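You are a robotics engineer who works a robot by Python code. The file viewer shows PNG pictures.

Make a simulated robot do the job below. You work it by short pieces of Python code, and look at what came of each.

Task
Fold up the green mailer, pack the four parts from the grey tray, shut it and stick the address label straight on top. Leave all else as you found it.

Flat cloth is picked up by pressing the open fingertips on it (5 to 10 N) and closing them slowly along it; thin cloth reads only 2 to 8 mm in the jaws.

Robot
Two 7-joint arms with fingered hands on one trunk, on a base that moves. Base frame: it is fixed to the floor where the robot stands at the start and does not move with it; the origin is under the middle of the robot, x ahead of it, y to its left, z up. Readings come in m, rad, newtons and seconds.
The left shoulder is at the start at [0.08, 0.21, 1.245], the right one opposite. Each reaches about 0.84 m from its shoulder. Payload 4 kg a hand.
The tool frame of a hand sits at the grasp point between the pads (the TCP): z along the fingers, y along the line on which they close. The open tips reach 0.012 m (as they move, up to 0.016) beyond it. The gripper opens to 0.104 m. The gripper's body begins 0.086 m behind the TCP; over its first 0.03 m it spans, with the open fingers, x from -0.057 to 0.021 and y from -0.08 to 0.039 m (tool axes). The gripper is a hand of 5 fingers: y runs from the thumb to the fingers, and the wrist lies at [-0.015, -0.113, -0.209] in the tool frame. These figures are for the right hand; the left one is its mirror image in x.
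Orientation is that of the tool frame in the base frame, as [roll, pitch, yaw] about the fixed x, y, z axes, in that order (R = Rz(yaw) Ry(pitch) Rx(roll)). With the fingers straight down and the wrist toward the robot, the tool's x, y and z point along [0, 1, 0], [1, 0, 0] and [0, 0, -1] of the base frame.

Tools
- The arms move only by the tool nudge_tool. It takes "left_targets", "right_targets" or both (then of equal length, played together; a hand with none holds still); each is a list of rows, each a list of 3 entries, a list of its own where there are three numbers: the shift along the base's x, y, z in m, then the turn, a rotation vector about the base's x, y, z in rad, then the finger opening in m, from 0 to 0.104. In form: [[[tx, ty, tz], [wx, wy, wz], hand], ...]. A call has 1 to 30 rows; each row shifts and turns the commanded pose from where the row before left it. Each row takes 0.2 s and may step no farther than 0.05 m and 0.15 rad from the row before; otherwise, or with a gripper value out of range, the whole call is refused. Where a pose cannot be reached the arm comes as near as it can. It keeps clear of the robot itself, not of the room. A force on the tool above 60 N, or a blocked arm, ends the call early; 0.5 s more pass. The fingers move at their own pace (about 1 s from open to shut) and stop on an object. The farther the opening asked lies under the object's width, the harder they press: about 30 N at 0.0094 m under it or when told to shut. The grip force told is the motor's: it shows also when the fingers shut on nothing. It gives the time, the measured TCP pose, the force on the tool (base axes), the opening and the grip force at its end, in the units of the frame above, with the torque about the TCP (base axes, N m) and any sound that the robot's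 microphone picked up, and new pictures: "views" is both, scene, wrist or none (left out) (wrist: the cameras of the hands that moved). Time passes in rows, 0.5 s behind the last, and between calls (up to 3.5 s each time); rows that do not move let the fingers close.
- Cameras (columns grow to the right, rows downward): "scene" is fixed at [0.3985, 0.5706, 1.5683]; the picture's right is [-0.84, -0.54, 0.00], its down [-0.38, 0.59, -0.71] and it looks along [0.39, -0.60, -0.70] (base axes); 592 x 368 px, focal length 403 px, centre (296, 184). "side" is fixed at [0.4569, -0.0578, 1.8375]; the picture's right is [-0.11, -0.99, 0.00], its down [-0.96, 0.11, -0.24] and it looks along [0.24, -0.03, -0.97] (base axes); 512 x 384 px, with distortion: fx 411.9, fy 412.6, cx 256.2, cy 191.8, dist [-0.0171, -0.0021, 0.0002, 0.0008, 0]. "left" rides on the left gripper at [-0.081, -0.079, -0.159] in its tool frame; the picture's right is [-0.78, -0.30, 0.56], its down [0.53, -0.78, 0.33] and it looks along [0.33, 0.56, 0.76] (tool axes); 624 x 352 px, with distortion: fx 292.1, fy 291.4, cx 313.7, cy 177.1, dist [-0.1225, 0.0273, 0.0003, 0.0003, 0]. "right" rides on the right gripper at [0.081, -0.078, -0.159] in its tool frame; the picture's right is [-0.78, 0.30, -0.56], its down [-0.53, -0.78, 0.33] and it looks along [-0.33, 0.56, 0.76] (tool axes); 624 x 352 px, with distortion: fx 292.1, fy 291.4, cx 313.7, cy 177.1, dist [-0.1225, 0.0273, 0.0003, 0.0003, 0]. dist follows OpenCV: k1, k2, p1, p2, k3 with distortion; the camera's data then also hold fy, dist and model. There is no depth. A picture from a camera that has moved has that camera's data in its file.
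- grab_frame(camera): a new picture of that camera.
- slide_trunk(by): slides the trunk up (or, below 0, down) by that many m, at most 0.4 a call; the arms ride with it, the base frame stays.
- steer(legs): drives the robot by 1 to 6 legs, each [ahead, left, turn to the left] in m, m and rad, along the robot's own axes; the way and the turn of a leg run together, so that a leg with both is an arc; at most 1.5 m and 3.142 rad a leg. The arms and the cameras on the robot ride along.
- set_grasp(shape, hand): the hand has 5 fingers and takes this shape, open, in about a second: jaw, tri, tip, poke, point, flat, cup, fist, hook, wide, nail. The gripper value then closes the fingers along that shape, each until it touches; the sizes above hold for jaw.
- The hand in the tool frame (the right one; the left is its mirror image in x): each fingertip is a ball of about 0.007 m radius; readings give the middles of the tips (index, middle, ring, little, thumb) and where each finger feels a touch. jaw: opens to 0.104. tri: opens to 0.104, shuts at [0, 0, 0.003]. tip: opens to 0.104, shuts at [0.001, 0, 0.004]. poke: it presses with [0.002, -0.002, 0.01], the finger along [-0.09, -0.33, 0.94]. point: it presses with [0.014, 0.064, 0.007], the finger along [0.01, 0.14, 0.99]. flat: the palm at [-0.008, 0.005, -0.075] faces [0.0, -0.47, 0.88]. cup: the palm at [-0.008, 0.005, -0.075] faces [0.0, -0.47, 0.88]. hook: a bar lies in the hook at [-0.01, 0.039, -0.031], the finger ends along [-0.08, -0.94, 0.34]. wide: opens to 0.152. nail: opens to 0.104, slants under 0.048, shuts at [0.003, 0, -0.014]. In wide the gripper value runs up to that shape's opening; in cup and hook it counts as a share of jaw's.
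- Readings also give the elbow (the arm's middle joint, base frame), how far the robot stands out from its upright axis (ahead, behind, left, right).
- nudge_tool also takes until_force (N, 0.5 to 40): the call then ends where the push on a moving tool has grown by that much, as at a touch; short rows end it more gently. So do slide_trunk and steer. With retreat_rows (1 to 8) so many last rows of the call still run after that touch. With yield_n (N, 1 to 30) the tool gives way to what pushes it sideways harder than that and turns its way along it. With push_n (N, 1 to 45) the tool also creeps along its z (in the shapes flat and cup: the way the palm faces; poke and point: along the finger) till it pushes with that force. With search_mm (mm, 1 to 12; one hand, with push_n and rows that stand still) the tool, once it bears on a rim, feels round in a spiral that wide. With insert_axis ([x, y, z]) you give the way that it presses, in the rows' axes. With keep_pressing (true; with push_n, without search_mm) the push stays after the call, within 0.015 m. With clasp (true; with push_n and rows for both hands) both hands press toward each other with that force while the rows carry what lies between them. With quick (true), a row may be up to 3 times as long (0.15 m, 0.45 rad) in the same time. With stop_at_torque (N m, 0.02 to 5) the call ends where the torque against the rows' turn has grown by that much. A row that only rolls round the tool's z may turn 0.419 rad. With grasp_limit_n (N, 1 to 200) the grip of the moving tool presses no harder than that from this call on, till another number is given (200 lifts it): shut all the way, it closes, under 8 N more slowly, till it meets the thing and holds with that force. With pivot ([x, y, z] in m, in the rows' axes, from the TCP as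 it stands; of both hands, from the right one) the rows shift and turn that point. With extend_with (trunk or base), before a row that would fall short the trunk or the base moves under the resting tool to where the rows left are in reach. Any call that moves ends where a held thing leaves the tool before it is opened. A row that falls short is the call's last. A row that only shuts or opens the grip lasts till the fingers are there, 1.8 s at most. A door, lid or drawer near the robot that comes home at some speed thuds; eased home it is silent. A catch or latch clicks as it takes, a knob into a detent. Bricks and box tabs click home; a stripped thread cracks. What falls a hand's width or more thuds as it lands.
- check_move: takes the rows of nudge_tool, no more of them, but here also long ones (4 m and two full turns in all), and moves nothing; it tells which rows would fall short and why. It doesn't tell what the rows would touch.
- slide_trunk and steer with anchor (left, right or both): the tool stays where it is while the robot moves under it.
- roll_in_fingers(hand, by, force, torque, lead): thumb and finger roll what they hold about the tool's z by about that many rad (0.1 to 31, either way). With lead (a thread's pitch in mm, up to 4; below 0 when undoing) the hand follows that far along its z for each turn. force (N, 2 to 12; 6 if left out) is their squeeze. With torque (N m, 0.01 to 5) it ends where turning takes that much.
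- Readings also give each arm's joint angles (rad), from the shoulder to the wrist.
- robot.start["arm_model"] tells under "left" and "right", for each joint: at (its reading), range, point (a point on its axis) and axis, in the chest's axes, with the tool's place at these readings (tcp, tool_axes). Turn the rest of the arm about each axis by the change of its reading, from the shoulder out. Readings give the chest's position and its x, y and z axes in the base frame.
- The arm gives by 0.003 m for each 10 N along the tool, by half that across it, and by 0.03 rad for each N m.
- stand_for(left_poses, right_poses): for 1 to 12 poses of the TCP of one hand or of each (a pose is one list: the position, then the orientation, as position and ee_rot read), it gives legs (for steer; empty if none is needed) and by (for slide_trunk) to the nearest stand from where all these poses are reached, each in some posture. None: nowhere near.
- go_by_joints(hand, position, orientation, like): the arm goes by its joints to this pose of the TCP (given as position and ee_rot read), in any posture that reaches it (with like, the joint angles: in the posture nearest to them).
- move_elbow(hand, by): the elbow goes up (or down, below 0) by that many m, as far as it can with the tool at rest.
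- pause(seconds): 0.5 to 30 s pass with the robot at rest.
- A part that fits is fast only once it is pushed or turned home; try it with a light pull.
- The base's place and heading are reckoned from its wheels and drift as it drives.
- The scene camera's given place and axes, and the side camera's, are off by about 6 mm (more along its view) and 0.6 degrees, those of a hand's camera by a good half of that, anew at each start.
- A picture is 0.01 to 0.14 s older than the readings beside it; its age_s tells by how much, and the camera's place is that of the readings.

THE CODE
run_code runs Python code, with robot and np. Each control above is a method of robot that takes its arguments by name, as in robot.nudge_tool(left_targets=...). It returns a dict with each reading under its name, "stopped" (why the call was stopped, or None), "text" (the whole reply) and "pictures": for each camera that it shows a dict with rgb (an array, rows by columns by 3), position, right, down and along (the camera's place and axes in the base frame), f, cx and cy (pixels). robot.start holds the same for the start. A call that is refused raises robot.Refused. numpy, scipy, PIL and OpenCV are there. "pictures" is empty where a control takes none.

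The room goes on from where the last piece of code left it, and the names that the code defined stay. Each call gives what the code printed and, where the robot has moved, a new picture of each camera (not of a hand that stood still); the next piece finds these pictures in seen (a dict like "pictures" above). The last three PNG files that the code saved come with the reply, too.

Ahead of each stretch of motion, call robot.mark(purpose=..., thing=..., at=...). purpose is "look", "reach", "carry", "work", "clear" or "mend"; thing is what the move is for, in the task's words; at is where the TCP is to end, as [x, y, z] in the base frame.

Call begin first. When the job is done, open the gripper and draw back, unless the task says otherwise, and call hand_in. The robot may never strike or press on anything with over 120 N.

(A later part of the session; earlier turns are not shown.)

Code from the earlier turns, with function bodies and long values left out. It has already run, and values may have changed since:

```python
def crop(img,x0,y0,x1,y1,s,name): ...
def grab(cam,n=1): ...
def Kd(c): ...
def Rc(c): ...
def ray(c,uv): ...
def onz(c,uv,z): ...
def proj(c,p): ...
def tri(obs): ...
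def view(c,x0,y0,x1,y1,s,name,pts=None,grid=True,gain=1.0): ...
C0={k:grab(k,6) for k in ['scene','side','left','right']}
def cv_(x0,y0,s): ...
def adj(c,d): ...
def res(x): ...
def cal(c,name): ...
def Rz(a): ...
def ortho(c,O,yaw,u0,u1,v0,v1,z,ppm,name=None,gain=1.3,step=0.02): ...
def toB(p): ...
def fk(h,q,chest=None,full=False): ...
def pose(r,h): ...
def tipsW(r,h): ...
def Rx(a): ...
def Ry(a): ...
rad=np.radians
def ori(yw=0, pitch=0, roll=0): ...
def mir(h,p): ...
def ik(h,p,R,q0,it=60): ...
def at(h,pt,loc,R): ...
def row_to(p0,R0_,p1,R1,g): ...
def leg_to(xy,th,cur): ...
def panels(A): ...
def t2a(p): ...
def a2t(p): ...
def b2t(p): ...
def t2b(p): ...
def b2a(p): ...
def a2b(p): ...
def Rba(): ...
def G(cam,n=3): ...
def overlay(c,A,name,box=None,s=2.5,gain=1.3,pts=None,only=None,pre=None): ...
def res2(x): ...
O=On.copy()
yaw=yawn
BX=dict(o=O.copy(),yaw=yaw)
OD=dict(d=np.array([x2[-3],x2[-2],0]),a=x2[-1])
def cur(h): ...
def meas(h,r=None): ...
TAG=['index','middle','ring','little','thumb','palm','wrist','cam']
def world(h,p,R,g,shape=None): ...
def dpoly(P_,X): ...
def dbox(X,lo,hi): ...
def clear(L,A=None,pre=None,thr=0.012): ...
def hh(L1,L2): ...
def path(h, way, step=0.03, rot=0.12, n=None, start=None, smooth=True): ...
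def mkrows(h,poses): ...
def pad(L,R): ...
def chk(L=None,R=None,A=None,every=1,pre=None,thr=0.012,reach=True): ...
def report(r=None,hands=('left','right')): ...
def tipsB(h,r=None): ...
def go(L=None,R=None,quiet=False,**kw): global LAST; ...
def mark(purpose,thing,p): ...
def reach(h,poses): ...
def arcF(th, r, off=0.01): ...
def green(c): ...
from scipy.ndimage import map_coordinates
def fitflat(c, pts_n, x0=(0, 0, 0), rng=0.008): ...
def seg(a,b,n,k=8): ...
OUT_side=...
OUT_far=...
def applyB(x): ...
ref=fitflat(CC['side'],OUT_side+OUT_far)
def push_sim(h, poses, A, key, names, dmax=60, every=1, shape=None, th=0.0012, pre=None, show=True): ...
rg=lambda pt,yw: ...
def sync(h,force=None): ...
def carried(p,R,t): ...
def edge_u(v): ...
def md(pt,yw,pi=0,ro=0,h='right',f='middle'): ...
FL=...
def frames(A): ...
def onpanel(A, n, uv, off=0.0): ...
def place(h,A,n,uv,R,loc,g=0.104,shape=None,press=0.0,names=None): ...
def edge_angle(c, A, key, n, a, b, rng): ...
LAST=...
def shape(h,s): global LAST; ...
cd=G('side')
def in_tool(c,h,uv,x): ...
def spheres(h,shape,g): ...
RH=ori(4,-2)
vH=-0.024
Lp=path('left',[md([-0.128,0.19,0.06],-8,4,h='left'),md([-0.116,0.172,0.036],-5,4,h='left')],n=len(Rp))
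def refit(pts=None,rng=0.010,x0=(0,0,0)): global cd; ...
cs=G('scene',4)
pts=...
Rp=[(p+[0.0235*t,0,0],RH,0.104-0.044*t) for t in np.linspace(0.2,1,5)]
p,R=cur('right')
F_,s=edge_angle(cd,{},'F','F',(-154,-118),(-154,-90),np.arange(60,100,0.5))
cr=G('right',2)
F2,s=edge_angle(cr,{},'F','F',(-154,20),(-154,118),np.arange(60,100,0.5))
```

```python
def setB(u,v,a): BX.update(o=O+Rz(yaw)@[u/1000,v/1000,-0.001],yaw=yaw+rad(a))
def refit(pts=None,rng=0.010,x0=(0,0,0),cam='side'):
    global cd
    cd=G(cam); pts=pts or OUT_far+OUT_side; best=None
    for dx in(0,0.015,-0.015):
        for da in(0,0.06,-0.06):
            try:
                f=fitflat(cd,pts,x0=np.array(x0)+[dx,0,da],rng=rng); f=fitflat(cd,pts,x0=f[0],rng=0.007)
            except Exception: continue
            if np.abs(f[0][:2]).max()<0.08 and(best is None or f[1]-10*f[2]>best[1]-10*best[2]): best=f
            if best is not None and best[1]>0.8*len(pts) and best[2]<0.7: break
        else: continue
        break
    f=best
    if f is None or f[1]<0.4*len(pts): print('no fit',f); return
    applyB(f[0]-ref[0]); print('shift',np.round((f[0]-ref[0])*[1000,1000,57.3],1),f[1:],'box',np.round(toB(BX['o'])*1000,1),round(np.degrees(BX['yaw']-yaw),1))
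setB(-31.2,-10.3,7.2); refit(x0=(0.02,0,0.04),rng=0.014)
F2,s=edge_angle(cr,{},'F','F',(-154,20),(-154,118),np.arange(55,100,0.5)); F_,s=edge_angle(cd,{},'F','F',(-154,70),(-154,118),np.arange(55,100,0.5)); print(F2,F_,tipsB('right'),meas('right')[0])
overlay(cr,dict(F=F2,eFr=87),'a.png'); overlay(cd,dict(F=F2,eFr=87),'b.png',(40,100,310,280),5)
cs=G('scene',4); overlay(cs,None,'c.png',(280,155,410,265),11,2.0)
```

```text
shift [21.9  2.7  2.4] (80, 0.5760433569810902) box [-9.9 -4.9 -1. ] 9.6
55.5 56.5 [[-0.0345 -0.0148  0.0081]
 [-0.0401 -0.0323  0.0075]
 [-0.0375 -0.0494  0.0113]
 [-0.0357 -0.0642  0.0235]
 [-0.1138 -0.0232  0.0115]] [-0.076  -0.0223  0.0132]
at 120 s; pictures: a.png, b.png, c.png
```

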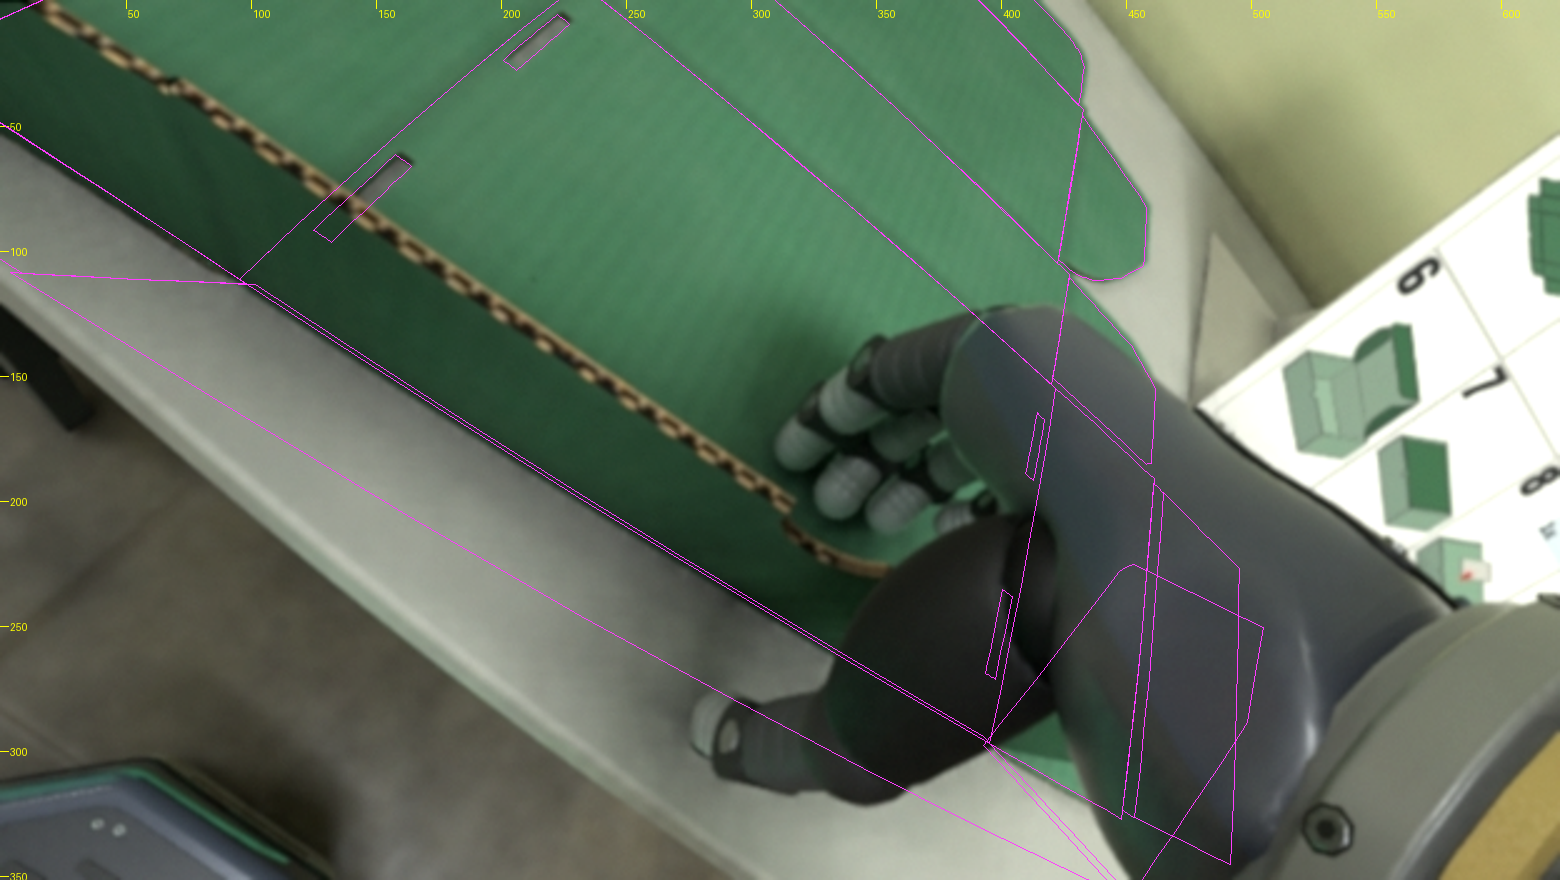

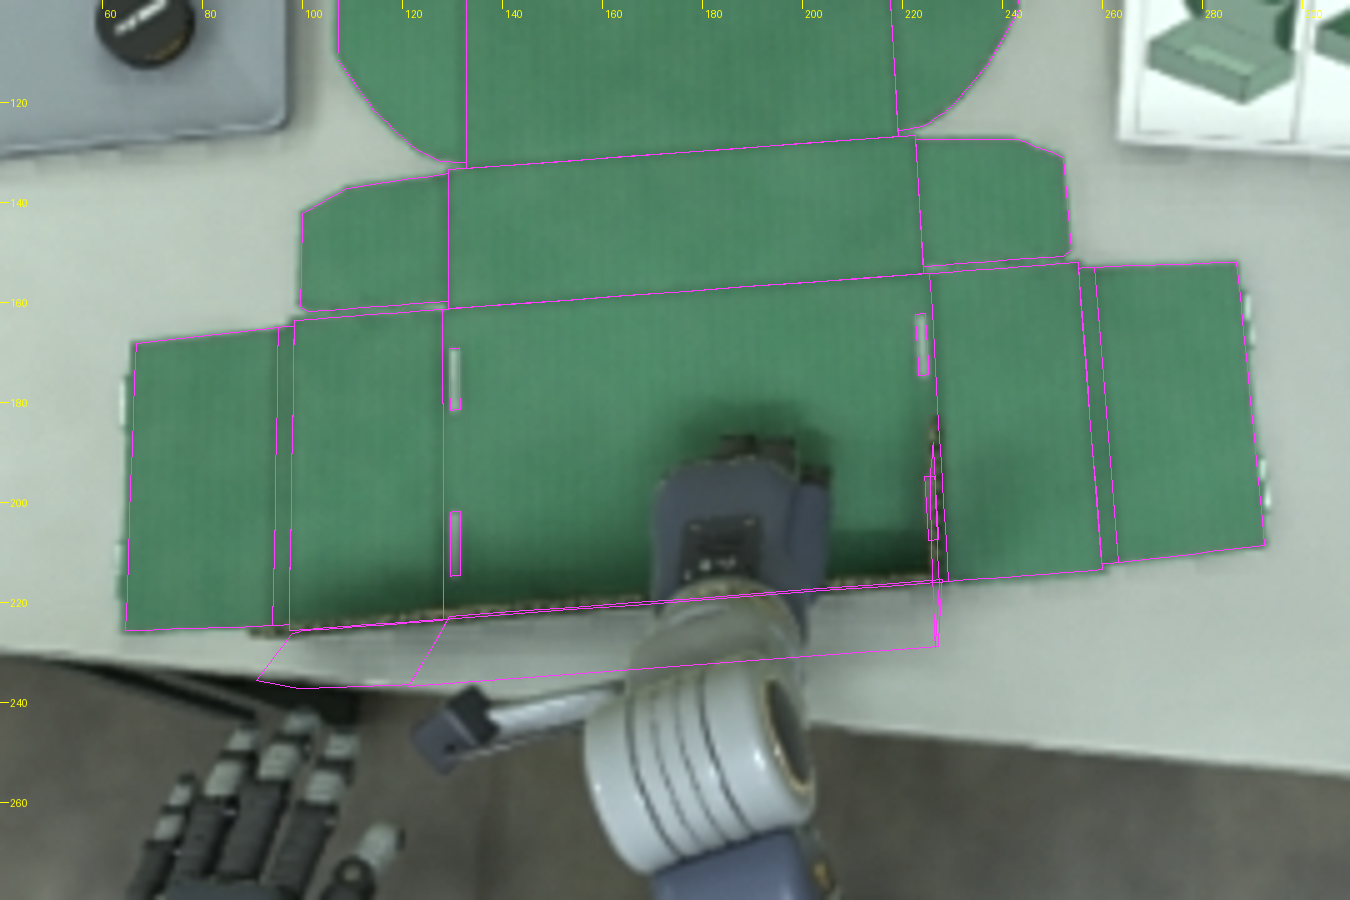

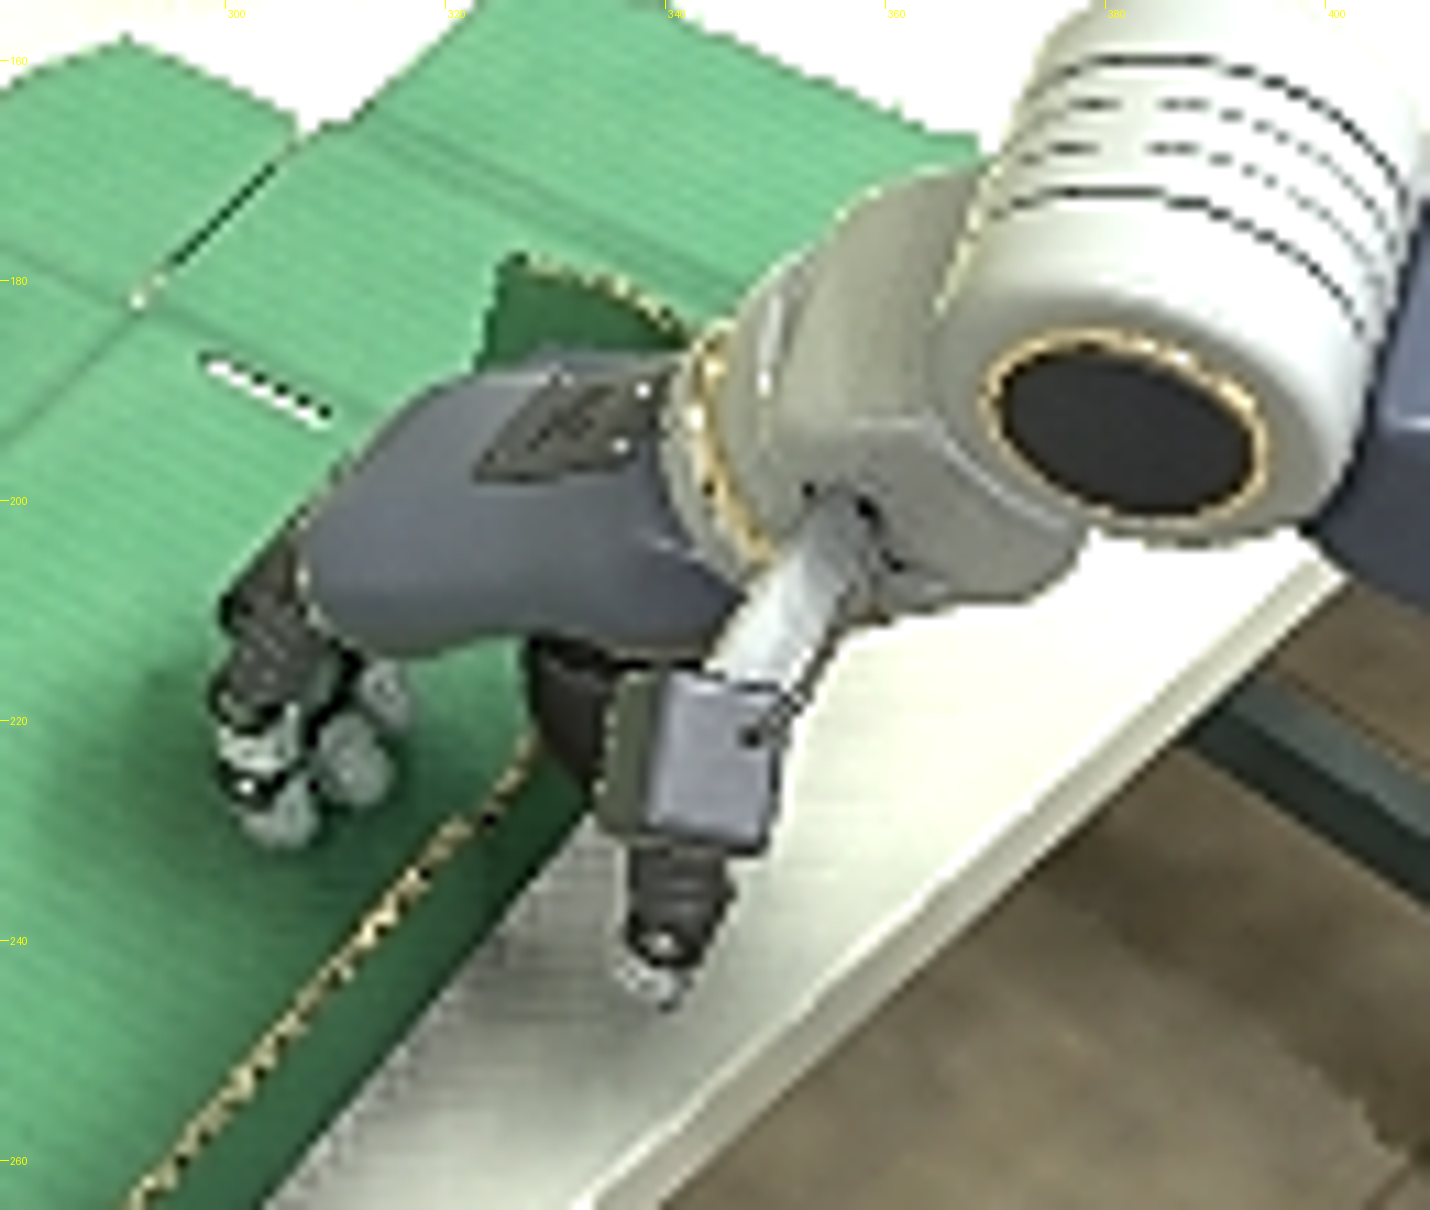

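```python
def edge_angle(c,A,key,n,a,b,rng):
    im=c['rgb'].astype(float); br=(im[...,0]-0.5*im[...,2]-0.5*im[...,1])/(im.sum(2)/3+20); sc=[]
    for t in rng:
        A=dict(A);A[key]=t; P_=[onpanel(A,n,np.array(a)/1000+(np.array(b)-np.array(a))/1000*s,-0.0012) for s in np.linspace(0,1,30)]
        uv=proj(c,b2t(np.array(P_))); d=uv[-1]-uv[0]; nn=np.array([-d[1],d[0]])/np.linalg.norm(d); w=max(2.0,0.003*c['f']/np.linalg.norm(b2t(P_[15])-c['position']))
        f=lambda q:map_coordinates(br,[q[:,1],q[:,0]],order=1).mean()
        sc.append(f(uv)-max(f(uv+w*nn),f(uv-w*nn)))
    return float(rng[int(np.argmax(sc))]),round(float(max(sc)),3)
print(edge_angle(cr,{},'F','F',(-154,20),(-154,118),np.arange(55,100,0.5)),edge_angle(cd,{},'F','F',(-154,70),(-154,118),np.arange(55,100,0.5)),edge_angle(cs,{},'F','F',(-154,30),(-154,118),np.arange(55,100,0.5)))
sync('left')
way=[]
for ph,F_,yw,w in [(-6,81,3,0),(5,83,5,0.0),(15,86,12,0),(30,88,25,0),(50,88,45,0),(70,86,62,0.2),(90,83,78,0.6),(110,81,90,1),(125,80,97,1),(138,80,102,1),(150,80,107,1)]:
    loc=(1-w)*np.array(FL['middle'])+w*np.array(FL['index'])
    way.append(place('left',dict(F=F_,eFl=ph),'eFl',(-0.079-0.032,0.12+0.055),ori(-yw,4),loc))
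La=path('left',way[:1],step=0.02); Lb=path('left',way[1:],step=0.013,rot=0.13,start=La[-1])
push_sim('left',La+Lb,dict(F=81),'eFl',['eFl'],every=2); print(reach('left',La+Lb),[hh(world('right',*meas('right'),0.06),world('left',*q)) for q in Lb[::4]+[Lb[-1]]])
```

```text
(82.0, 0.49) (80.5, 0.077) (81.5, 0.202)
0 eFl 0.0 {} {}
2 eFl 4.0 {'index': 10, 'middle': 0, 'ring': 7} {}
4 eFl 21.0 {'index': 7, 'middle': 0, 'ring': 10} {}
6 eFl 35.0 {'index': 7, 'middle': 0, 'ring': 11} {}
8 eFl 47.0 {'index': 7, 'middle': 0, 'ring': 11} {}
10 eFl 58.0 {'index': 6, 'middle': 0, 'ring': 11} {}
12 eFl 70.0 {'index': 7, 'middle': 0} {}
14 eFl 82.0 {'index': 6, 'middle': 0} {}
16 eFl 94.0 {'index': 5, 'middle': 0} {}
18 eFl 106.0 {'index': 0, 'middle': 0} {}
20 eFl 125.0 {'index': 0, 'middle': 2} {}
22 eFl 150.0 {'index': 0, 'middle': 8, 'thumb': 8} {}
['every row is in reach'] ['cam-cam 102', 'cam-thumb 124', 'cam-thumb 138', 'index-middle 133', 'index-middle 100', 'index-middle 55', 'index-middle 55']
at 120 s; pictures: scene, side
```

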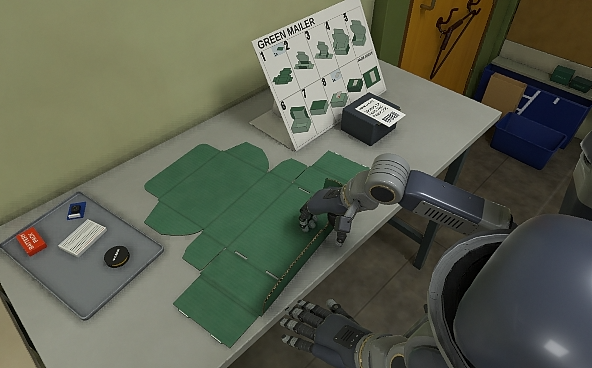

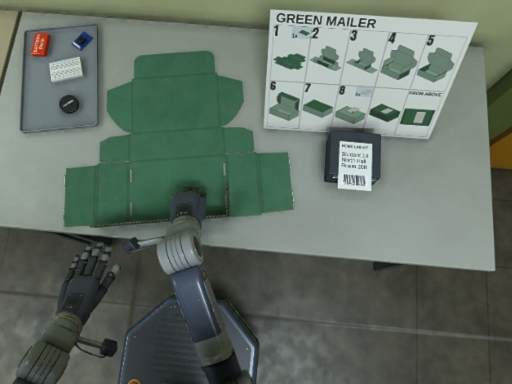

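```python
mark('work','green mailer',Lb[-1][0])
go(L=La+Lb+[Lb[-1]]*4)
cr=G('right',2); cs=G('scene',2); overlay(cs,dict(F=81,eFl=149,eFr=87),'a.png',(170,190,350,340),7,1.5,only=['F','eFl','base'])
Lp=path('left',[md([-0.02,0.09,0.042],-100,4,h='left',f='index'),md([-0.015,0.135,0.046],-95,4,h='left',f='index'),md([0.01,0.17,0.058],-90,4,h='left',f='index')],step=0.022)
mark('clear','green mailer',Lp[-1][0])
go(L=Lp); refit()
cr=G('right',2); F2,_=edge_angle(cr,{},'F','F',(-154,20),(-154,118),np.arange(55,100,0.5)); print(F2,edge_angle(cd,dict(F=F2),'eFl','eFl',(-151,130),(-148,172),np.arange(60,120,0.5)))
overlay(cr,dict(F=F2,eFl=88,eFr=87),'b.png')
```

```text
t 126.5 stopped None {'left_mean force': [0.61, 0.21, 0.35], 'left_touch': [[-0.0158, 0.1041, -0.0251], None, None, None, None], 'right_mean force': [-2.03, 0.48, 15.38], 'right_touch': [[0.0095, 0.0399, 0.0127], [-0.0088, 0.037, 0.0114], None, None, None]}
  left p [ -9.1 160.7   7.9] err [ 2.4 -1.5  1.4] 0.2deg F [0.2 0.1 0.3] gap 0.0001 grip 0.0 elbow z 0.19
  right p [-75.2 -21.6  13.9] err [0.4 0.7 5. ] 0.2deg F [-2.6  0.7 15.2] gap 0.0611 grip 0.2 elbow z 0.14
t 128.6 stopped None {'right_touch': [[0.0106, 0.0396, 0.0119], [-0.0088, 0.0369, 0.012], None, None, None]}
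  left p [ 24.8 262.1  29.6] err [ 2.8 -1.1  1.1] 0.2deg F [-0.5  0.5 -0.3] gap 0.0001 grip 0.1 elbow z 0.20
  right p [-75.3 -21.4  13.9] err [0.3 0.9 5. ] 0.5deg F [-2.   1.5 15. ] gap 0.0605 grip 0.0 elbow z 0.14
shift [ 0.2 -0.  -0. ] (71, 0.5812744628252219) box [-9.7 -4.9 -1. ] 9.6
73.5 (79.0, 0.133)
at 129 s; pictures: scene, left, side, a.png, b.png
```

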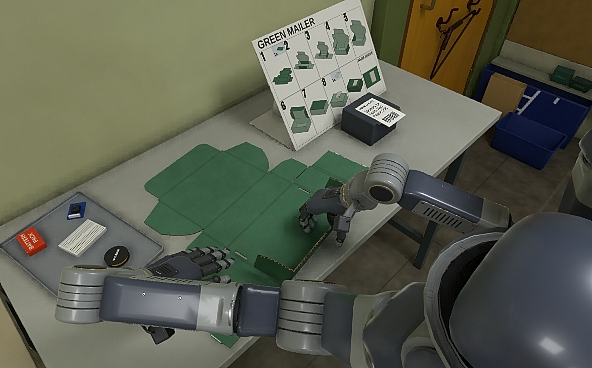

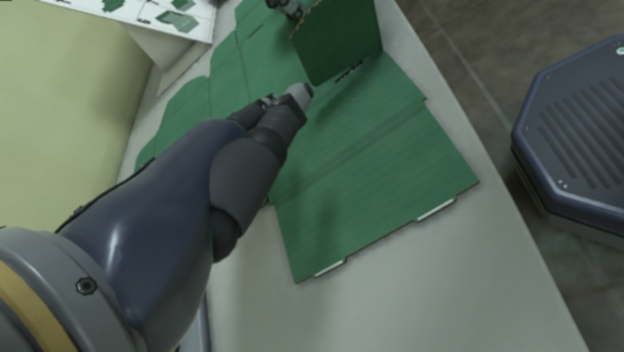

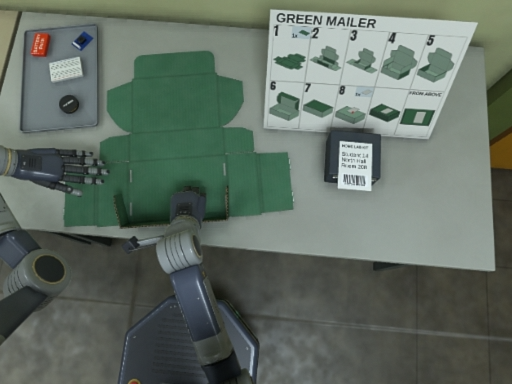

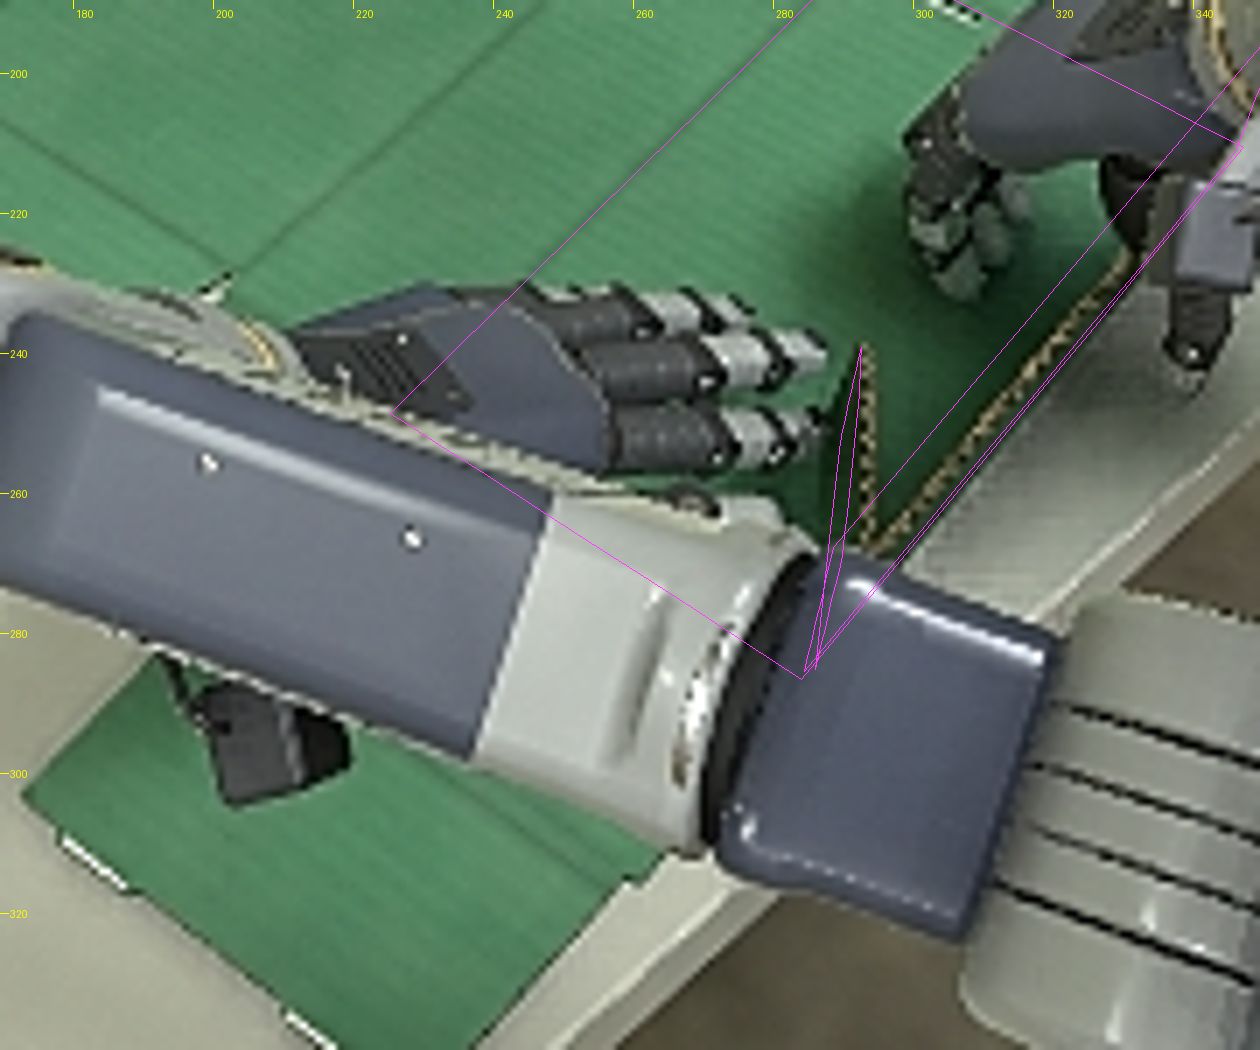

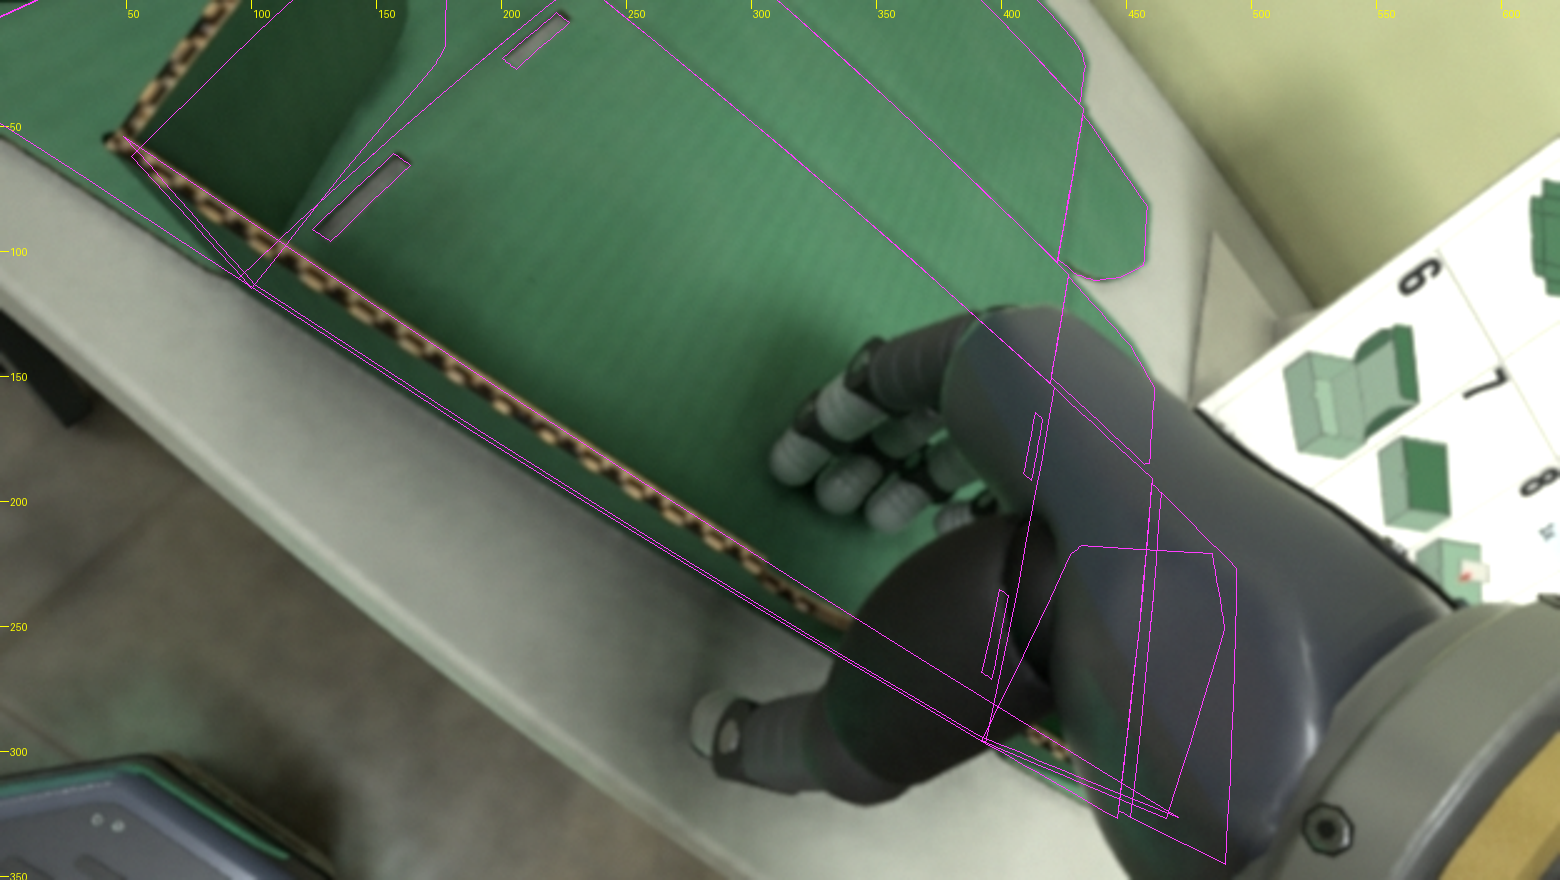

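```python
ANG=dict(F=73,eFr=87,eFl=79)
def need(h,q,A,key,n,shape=None):
    return push_sim(h,[q],A,key,[n],dmax=100,show=False,shape=shape)[key]
BW=[(12,125,-100,13,0),(25,122,-100,13,0),(40,116,-100,12,0),(55,108,-100,10,-6),(70,100,-100,8,-15),(85,93,-100,6,-25),(100,88,-100,4,-33),(115,85,-98,3,-38),(127,83,-96,2,-40),(138,82,-95,2,-40)]
wayB=[]
for th,r_,yw,pi,ro in BW:
    A=dict(B=th,L=0); q=place('left',A,'L',(0.079+r_/1000,0.094),ori(yw,pi,ro),FL['index'],names=['B','L'])
    wayB.append(q); Lw=world('left',*q); PP=panels(A)
    per={TAG[t]:int(1000*min((dpoly(PP[k],Lw[Lw[:,4]==t,:3])-Lw[Lw[:,4]==t,3]).min() for k in('B','L'))) for t in range(4)}
    thumb=q[0]+q[1]@mir('left',FL['thumb']); tl=np.linalg.inv(frames(A)['B'])@np.r_[thumb,1]
    print(th,'flap',need('left',q,A,'Dl','Dl'),'ear',need('left',q,A,'eBl','eBl'),per,'thumb r,v,off',np.round([tl[0]*1000-79,tl[1]*1000,tl[2]*1000]),'low %.0f'%(1000*(Lw[:,2]-Lw[:,3]).min()),'wrist',np.round(toB(b2t(q[0]+q[1]@mir('left',[-0.015,-0.113,-0.209])))*1000))
```

```text
12 flap 26.0 ear 0.0 {'index': 2, 'middle': 3, 'ring': 6, 'little': 10} thumb r,v,off [102. 145.  -2.] low -2 wrist [206. 366. 140.]
25 flap 26.0 ear 0.0 {'index': 2, 'middle': 8, 'ring': 16, 'little': 25} thumb r,v,off [103. 145.   5.] low 26 wrist [198. 365. 168.]
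40 flap 36.0 ear 0.0 {'index': 2, 'middle': 13, 'ring': 27, 'little': 40} thumb r,v,off [105. 144.  11.] low 53 wrist [179. 359. 199.]
55 flap 44.0 ear 0.0 {'index': 2, 'middle': 19, 'ring': 38, 'little': 58} thumb r,v,off [110. 144.  18.] low 69 wrist [171. 349. 223.]
70 flap 45.0 ear 0.0 {'index': 2, 'middle': 22, 'ring': 45, 'little': 71} thumb r,v,off [117. 143.  18.] low 72 wrist [170. 337. 231.]
85 flap 32.0 ear 0.0 {'index': 2, 'middle': 20, 'ring': 43, 'little': 72} thumb r,v,off [123. 142.   7.] low 65 wrist [173. 326. 224.]
100 flap 7.0 ear 0.0 {'index': 2, 'middle': 14, 'ring': 34, 'little': 62} thumb r,v,off [124. 140.  -7.] low 53 wrist [171. 316. 212.]
115 flap 0.0 ear 0.0 {'index': 2, 'middle': 7, 'ring': 22, 'little': 46} thumb r,v,off [122. 138. -19.] low 40 wrist [154. 314. 197.]
127 flap 0.0 ear 0.0 {'index': 2, 'middle': 2, 'ring': 12, 'little': 31} thumb r,v,off [118. 137. -27.] low 29 wrist [136. 314. 186.]
138 flap 0.0 ear 0.0 {'index': 5, 'middle': 2, 'ring': 8, 'little': 22} thumb r,v,off [114. 137. -36.] low 21 wrist [123. 315. 179.]
at 129 s; pictures: none, as the robot has not moved
```

```python
TRAY=np.array([[0.137,0.226,0],[0.103,0.422,0],[0.395,0.475,0],[0.428,0.278,0]])
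def trayclear(L):
    X=toB(b2t(L[:,:3])); d1=dpoly(TRAY+[0,0,0.014],X)-L[:,3]; d2=dbox(X,(0.165,0.28,0),(0.215,0.335,0.024))-L[:,3]; return int(d1.min()*1000),int(d2.min()*1000)
def emul(h,poses,move):  # poses as they would lie to the robot after the drive (ahead,left,turn in the robot's axes; trunk)
    x_,y_,th=LAST['robot x, y, heading']; b=np.array([x_,y_,0]); nb=b+Rz(th)@[move[0],move[1],0]; out=[]
    for p,R,g in poses:
        q=Rz(-move[2])@(b2a(p)-nb)+b-[0,0,move[3] if len(move)>3 else 0]; out.append((a2b(q),Rz(-move[2])@R,g))
    return out
def reach2(h,poses,move):
    P_=emul(h,poses,move); P_=path(h,[P_[0]],n=2)[:1]+P_; return reach(h,P_)
ins=[md([0.204,0.20,0.035],-100,10,h='left',f='index')+(0.104,),md([0.204,0.094,0.016],-100,13,h='left',f='index')+(0.104,)]
print([trayclear(world('left',*q)) for q in ins+wayB[1:3]])
hold=[(np.array([-0.08,-0.02,0.025]),ori(4),0.0),(np.array([-0.08,-0.02,0.08]),ori(4,0,9),0.0),(np.array([-0.052,-0.022,0.012]),RH,0.06)]
for mv in[(0.17,0,0),(0.17,0.04,0),(0.13,0.02,rad(-12)),(0.12,0.05,rad(-15)),(0.15,0.04,rad(-8))]:
    print(mv); print('  ',reach2('left',ins+wayB[1:],mv)); print('  ',reach2('right',hold,mv))
```

```text
[(13, 23), (15, 21), (34, 38), (62, 68)]
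(0.17, 0, 0)
   ['every row is in reach']
   ['every row is in reach']
(0.17, 0.04, 0)
   ['every row is in reach']
   ['every row is in reach']
(0.13, 0.02, np.float64(-0.20943951023931956))
   ['every row is in reach']
   ['every row is in reach']
(0.12, 0.05, np.float64(-0.2617993877991494))
   ['every row is in reach']
   ['every row is in reach']
(0.15, 0.04, np.float64(-0.13962634015954636))
   ['every row is in reach']
   ['every row is in reach']
at 129 s; pictures: scene, side
```

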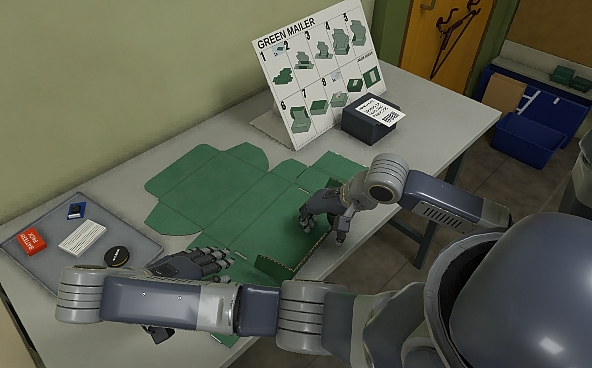

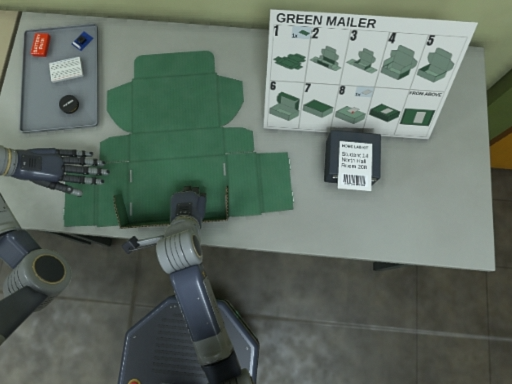

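```python
mark('reach','green mailer',meas('left')[0]+[0.174,0.011,0])
LAST=robot.steer(legs=[[0.17,0.04,0]],anchor='right'); print(LAST['robot x, y, heading'],LAST['stands out']); sync('left'); sync('right'); report()
refit()
cr=G('right',3); cl=G('left',3); overlay(cr,ANG,'a.png'); overlay(cl,ANG,'b.png')
```

```text
[0.3988, 0.2355, -0.208] [0.572, 0.27, 0.444, 0.399]
t 133.3 stopped None {'right_touch': [[0.0091, 0.0397, 0.0126], [-0.0077, 0.0381, 0.0119], None, None, None]}
  left p [200.9 276.4  28.9] err [0. 0. 0.] 0.0deg F [ 0.5  0.5 -0.3] gap 0.0001 grip 0.1 elbow z 0.20
  right p [-72.3 -21.4  13.7] err [ 0.1 -0.1  4.6] 0.0deg F [ 0.4 -0.6 15.5] gap 0.0614 grip 0.0 elbow z 0.18
shift [-0.  -0.1  0. ] (78, 0.6578551650342246) box [-9.7 -4.9 -1. ] 9.6
at 133 s; pictures: scene, right, left, side, a.png, b.png
```

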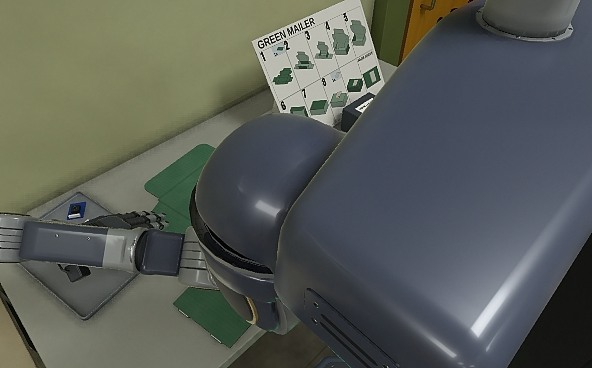

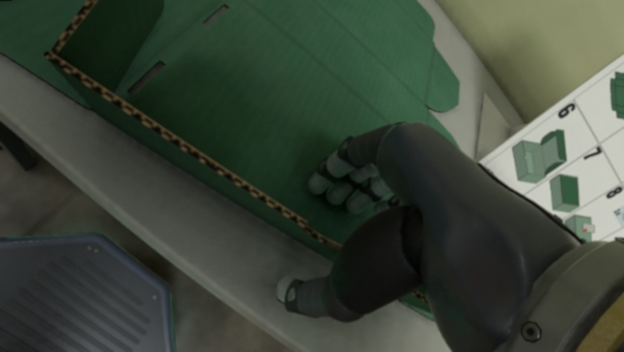

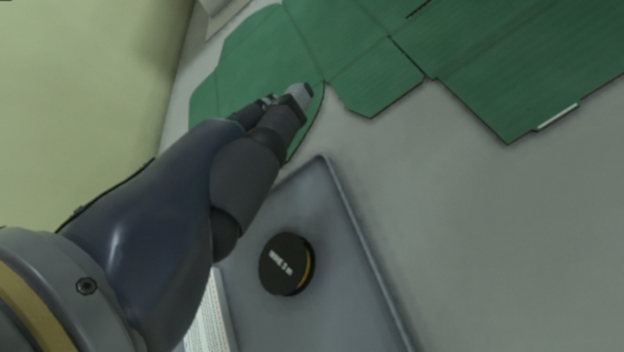

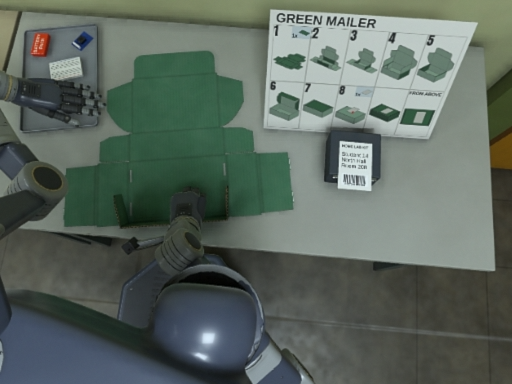

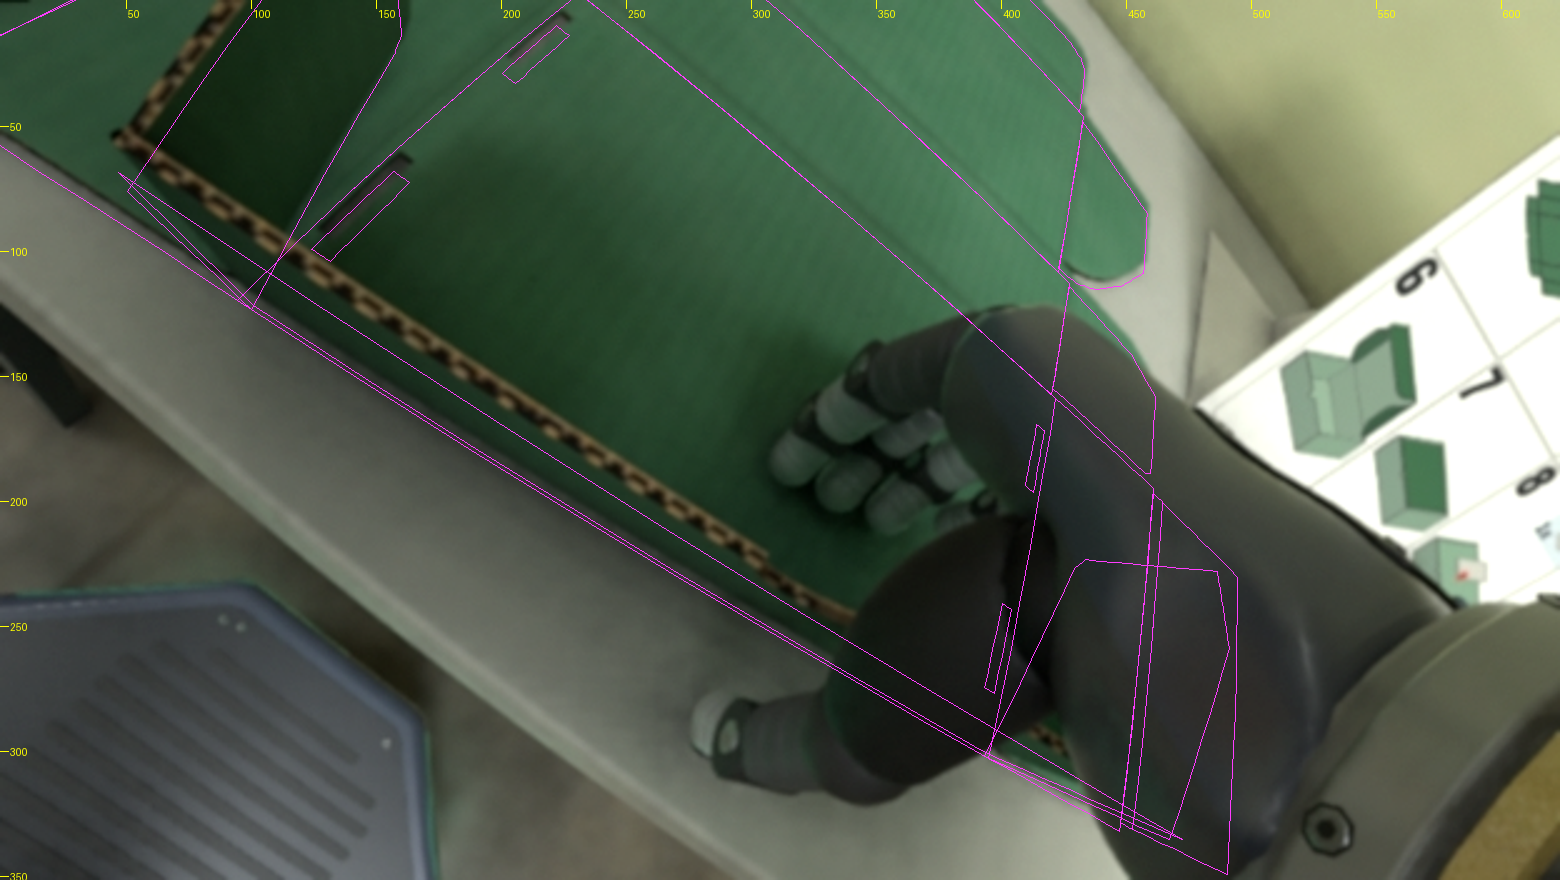

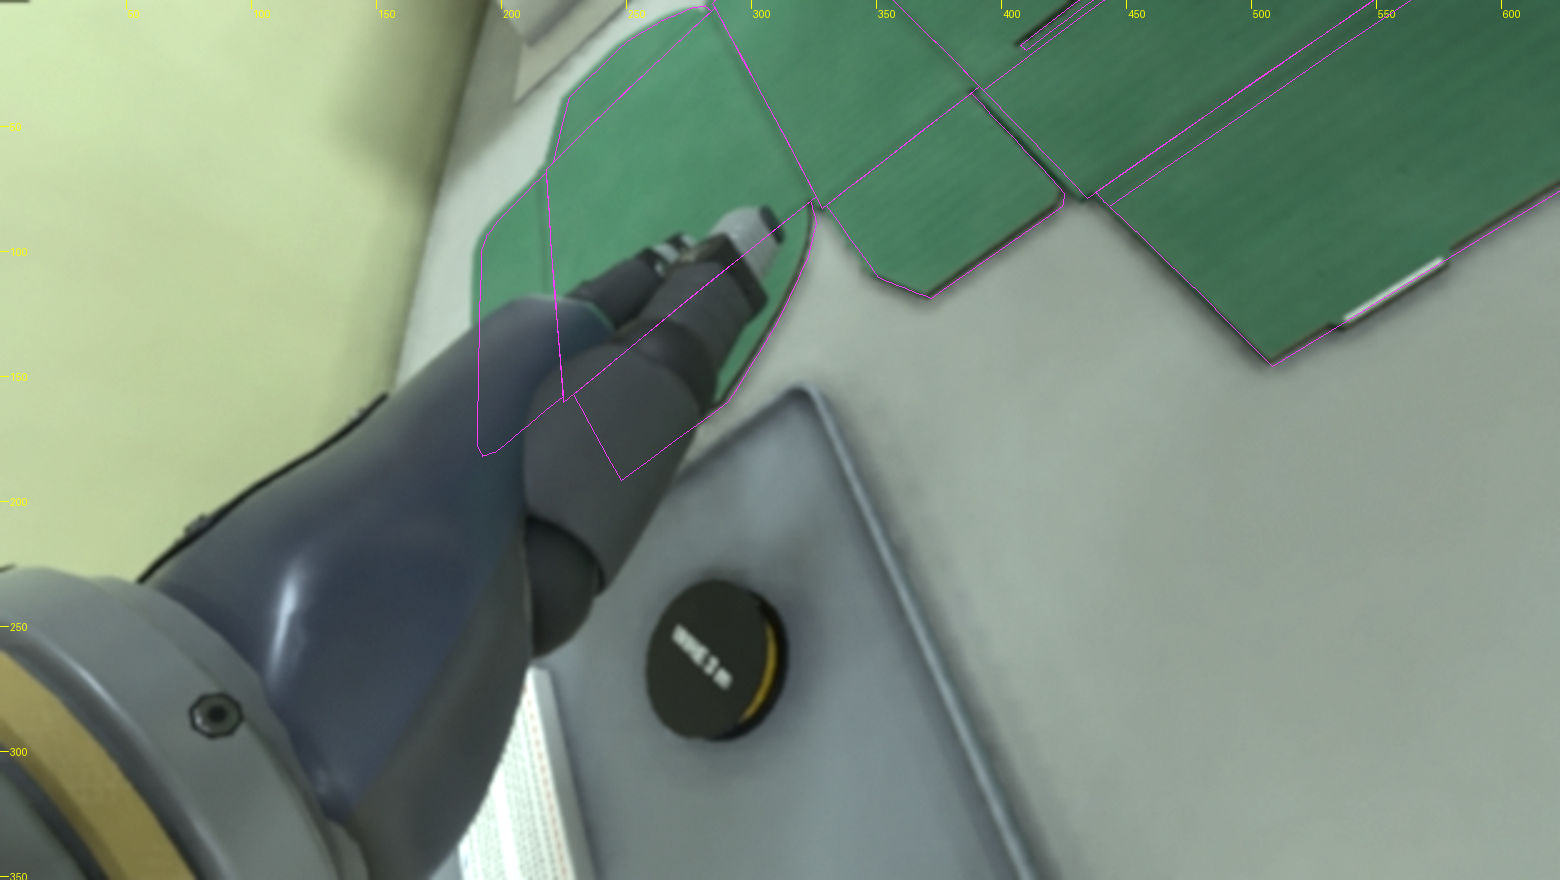

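```python
OD['d']=OD['d']+Rba()@[0.003,0,0]
sync('right'); sync('left')
p,R=cur('right'); RP=ori(0,3)
Rp=[(p+[0,0,0.011],R,0.06),(np.array([-0.083,-0.021,0.028]),ori(2,1),0.05),(np.array([-0.0875,-0.021,0.030]),RP,0.035),(np.array([-0.0875,-0.021,0.030]),RP,0.018)]
Lp=path('left',[md([0.203,0.208,0.033],-100,11,h='left',f='index')],n=4)
chk(Lp,Rp,ANG); print(trayclear(world('left',*Lp[-1])))
mark('reach','green mailer',Rp[-1][0])
go(Lp,Rp)
go(R=[(Rp[-1][0],RP,0.0)]); print(tipsB('right'))
cr=G('right',2); overlay(cr,ANG,'a.png')
```

```text
0 L {} R {'table': 'index 10', 'base': 'index 8', 'F': 'thumb -7'} index-index 277
1 L {} R {'F': 'thumb 4'} index-index 292
2 L {} R {'F': 'thumb 9'} index-index 307
3 L {} R {'F': 'index 7'} index-index 317
['every row is in reach']
(11, 19)
t 134.7 stopped None {}
  left p [230.9 292.7  -8.4] err [ 0.7 -0.7 -0.7] 0.2deg F [ 0.8 -0.3  0.7] gap 0.0001 grip 0.1 elbow z 0.24
  right p [-90.7 -21.6  27.2] err [-3.2 -0.6 -2.8] 1.8deg F [-0.4 -0.6  0.6] gap 0.0184 grip 0.1 elbow z 0.20
t 136.5 stopped None {'left_mean force': [0.07, 0.03, -0.14], 'right_mean force': [0.21, 0.07, 0.64], 'right_touch': [[0.0077, 0.0013, 0.0048], [-0.011, 0.0007, 0.0043], [-0.0269, -0.0002, 0.0023], [-0.0419, -0.0046, -0.0115], [0.001, -0.0027, 0.0028]]}
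  left p [230.7 293.3  -8.9] err [ 0.5 -0.1 -1.2] 0.2deg F [0.1 0.1 0.3] gap 0.0001 grip 0.1 elbow z 0.24
  right p [-90.9 -21.6  27.2] err [-3.4 -0.6 -2.8] 1.7deg F [0.3 0.8 2.6] gap 0.0001 grip 30.0 elbow z 0.20
[[-0.0859 -0.0154  0.0231]
 [-0.086  -0.0331  0.0241]
 [-0.088  -0.0495  0.0263]
 [-0.0886 -0.0642  0.0388]
 [-0.0976 -0.0204  0.0252]]
at 137 s; pictures: scene, right, left, side, a.png
```

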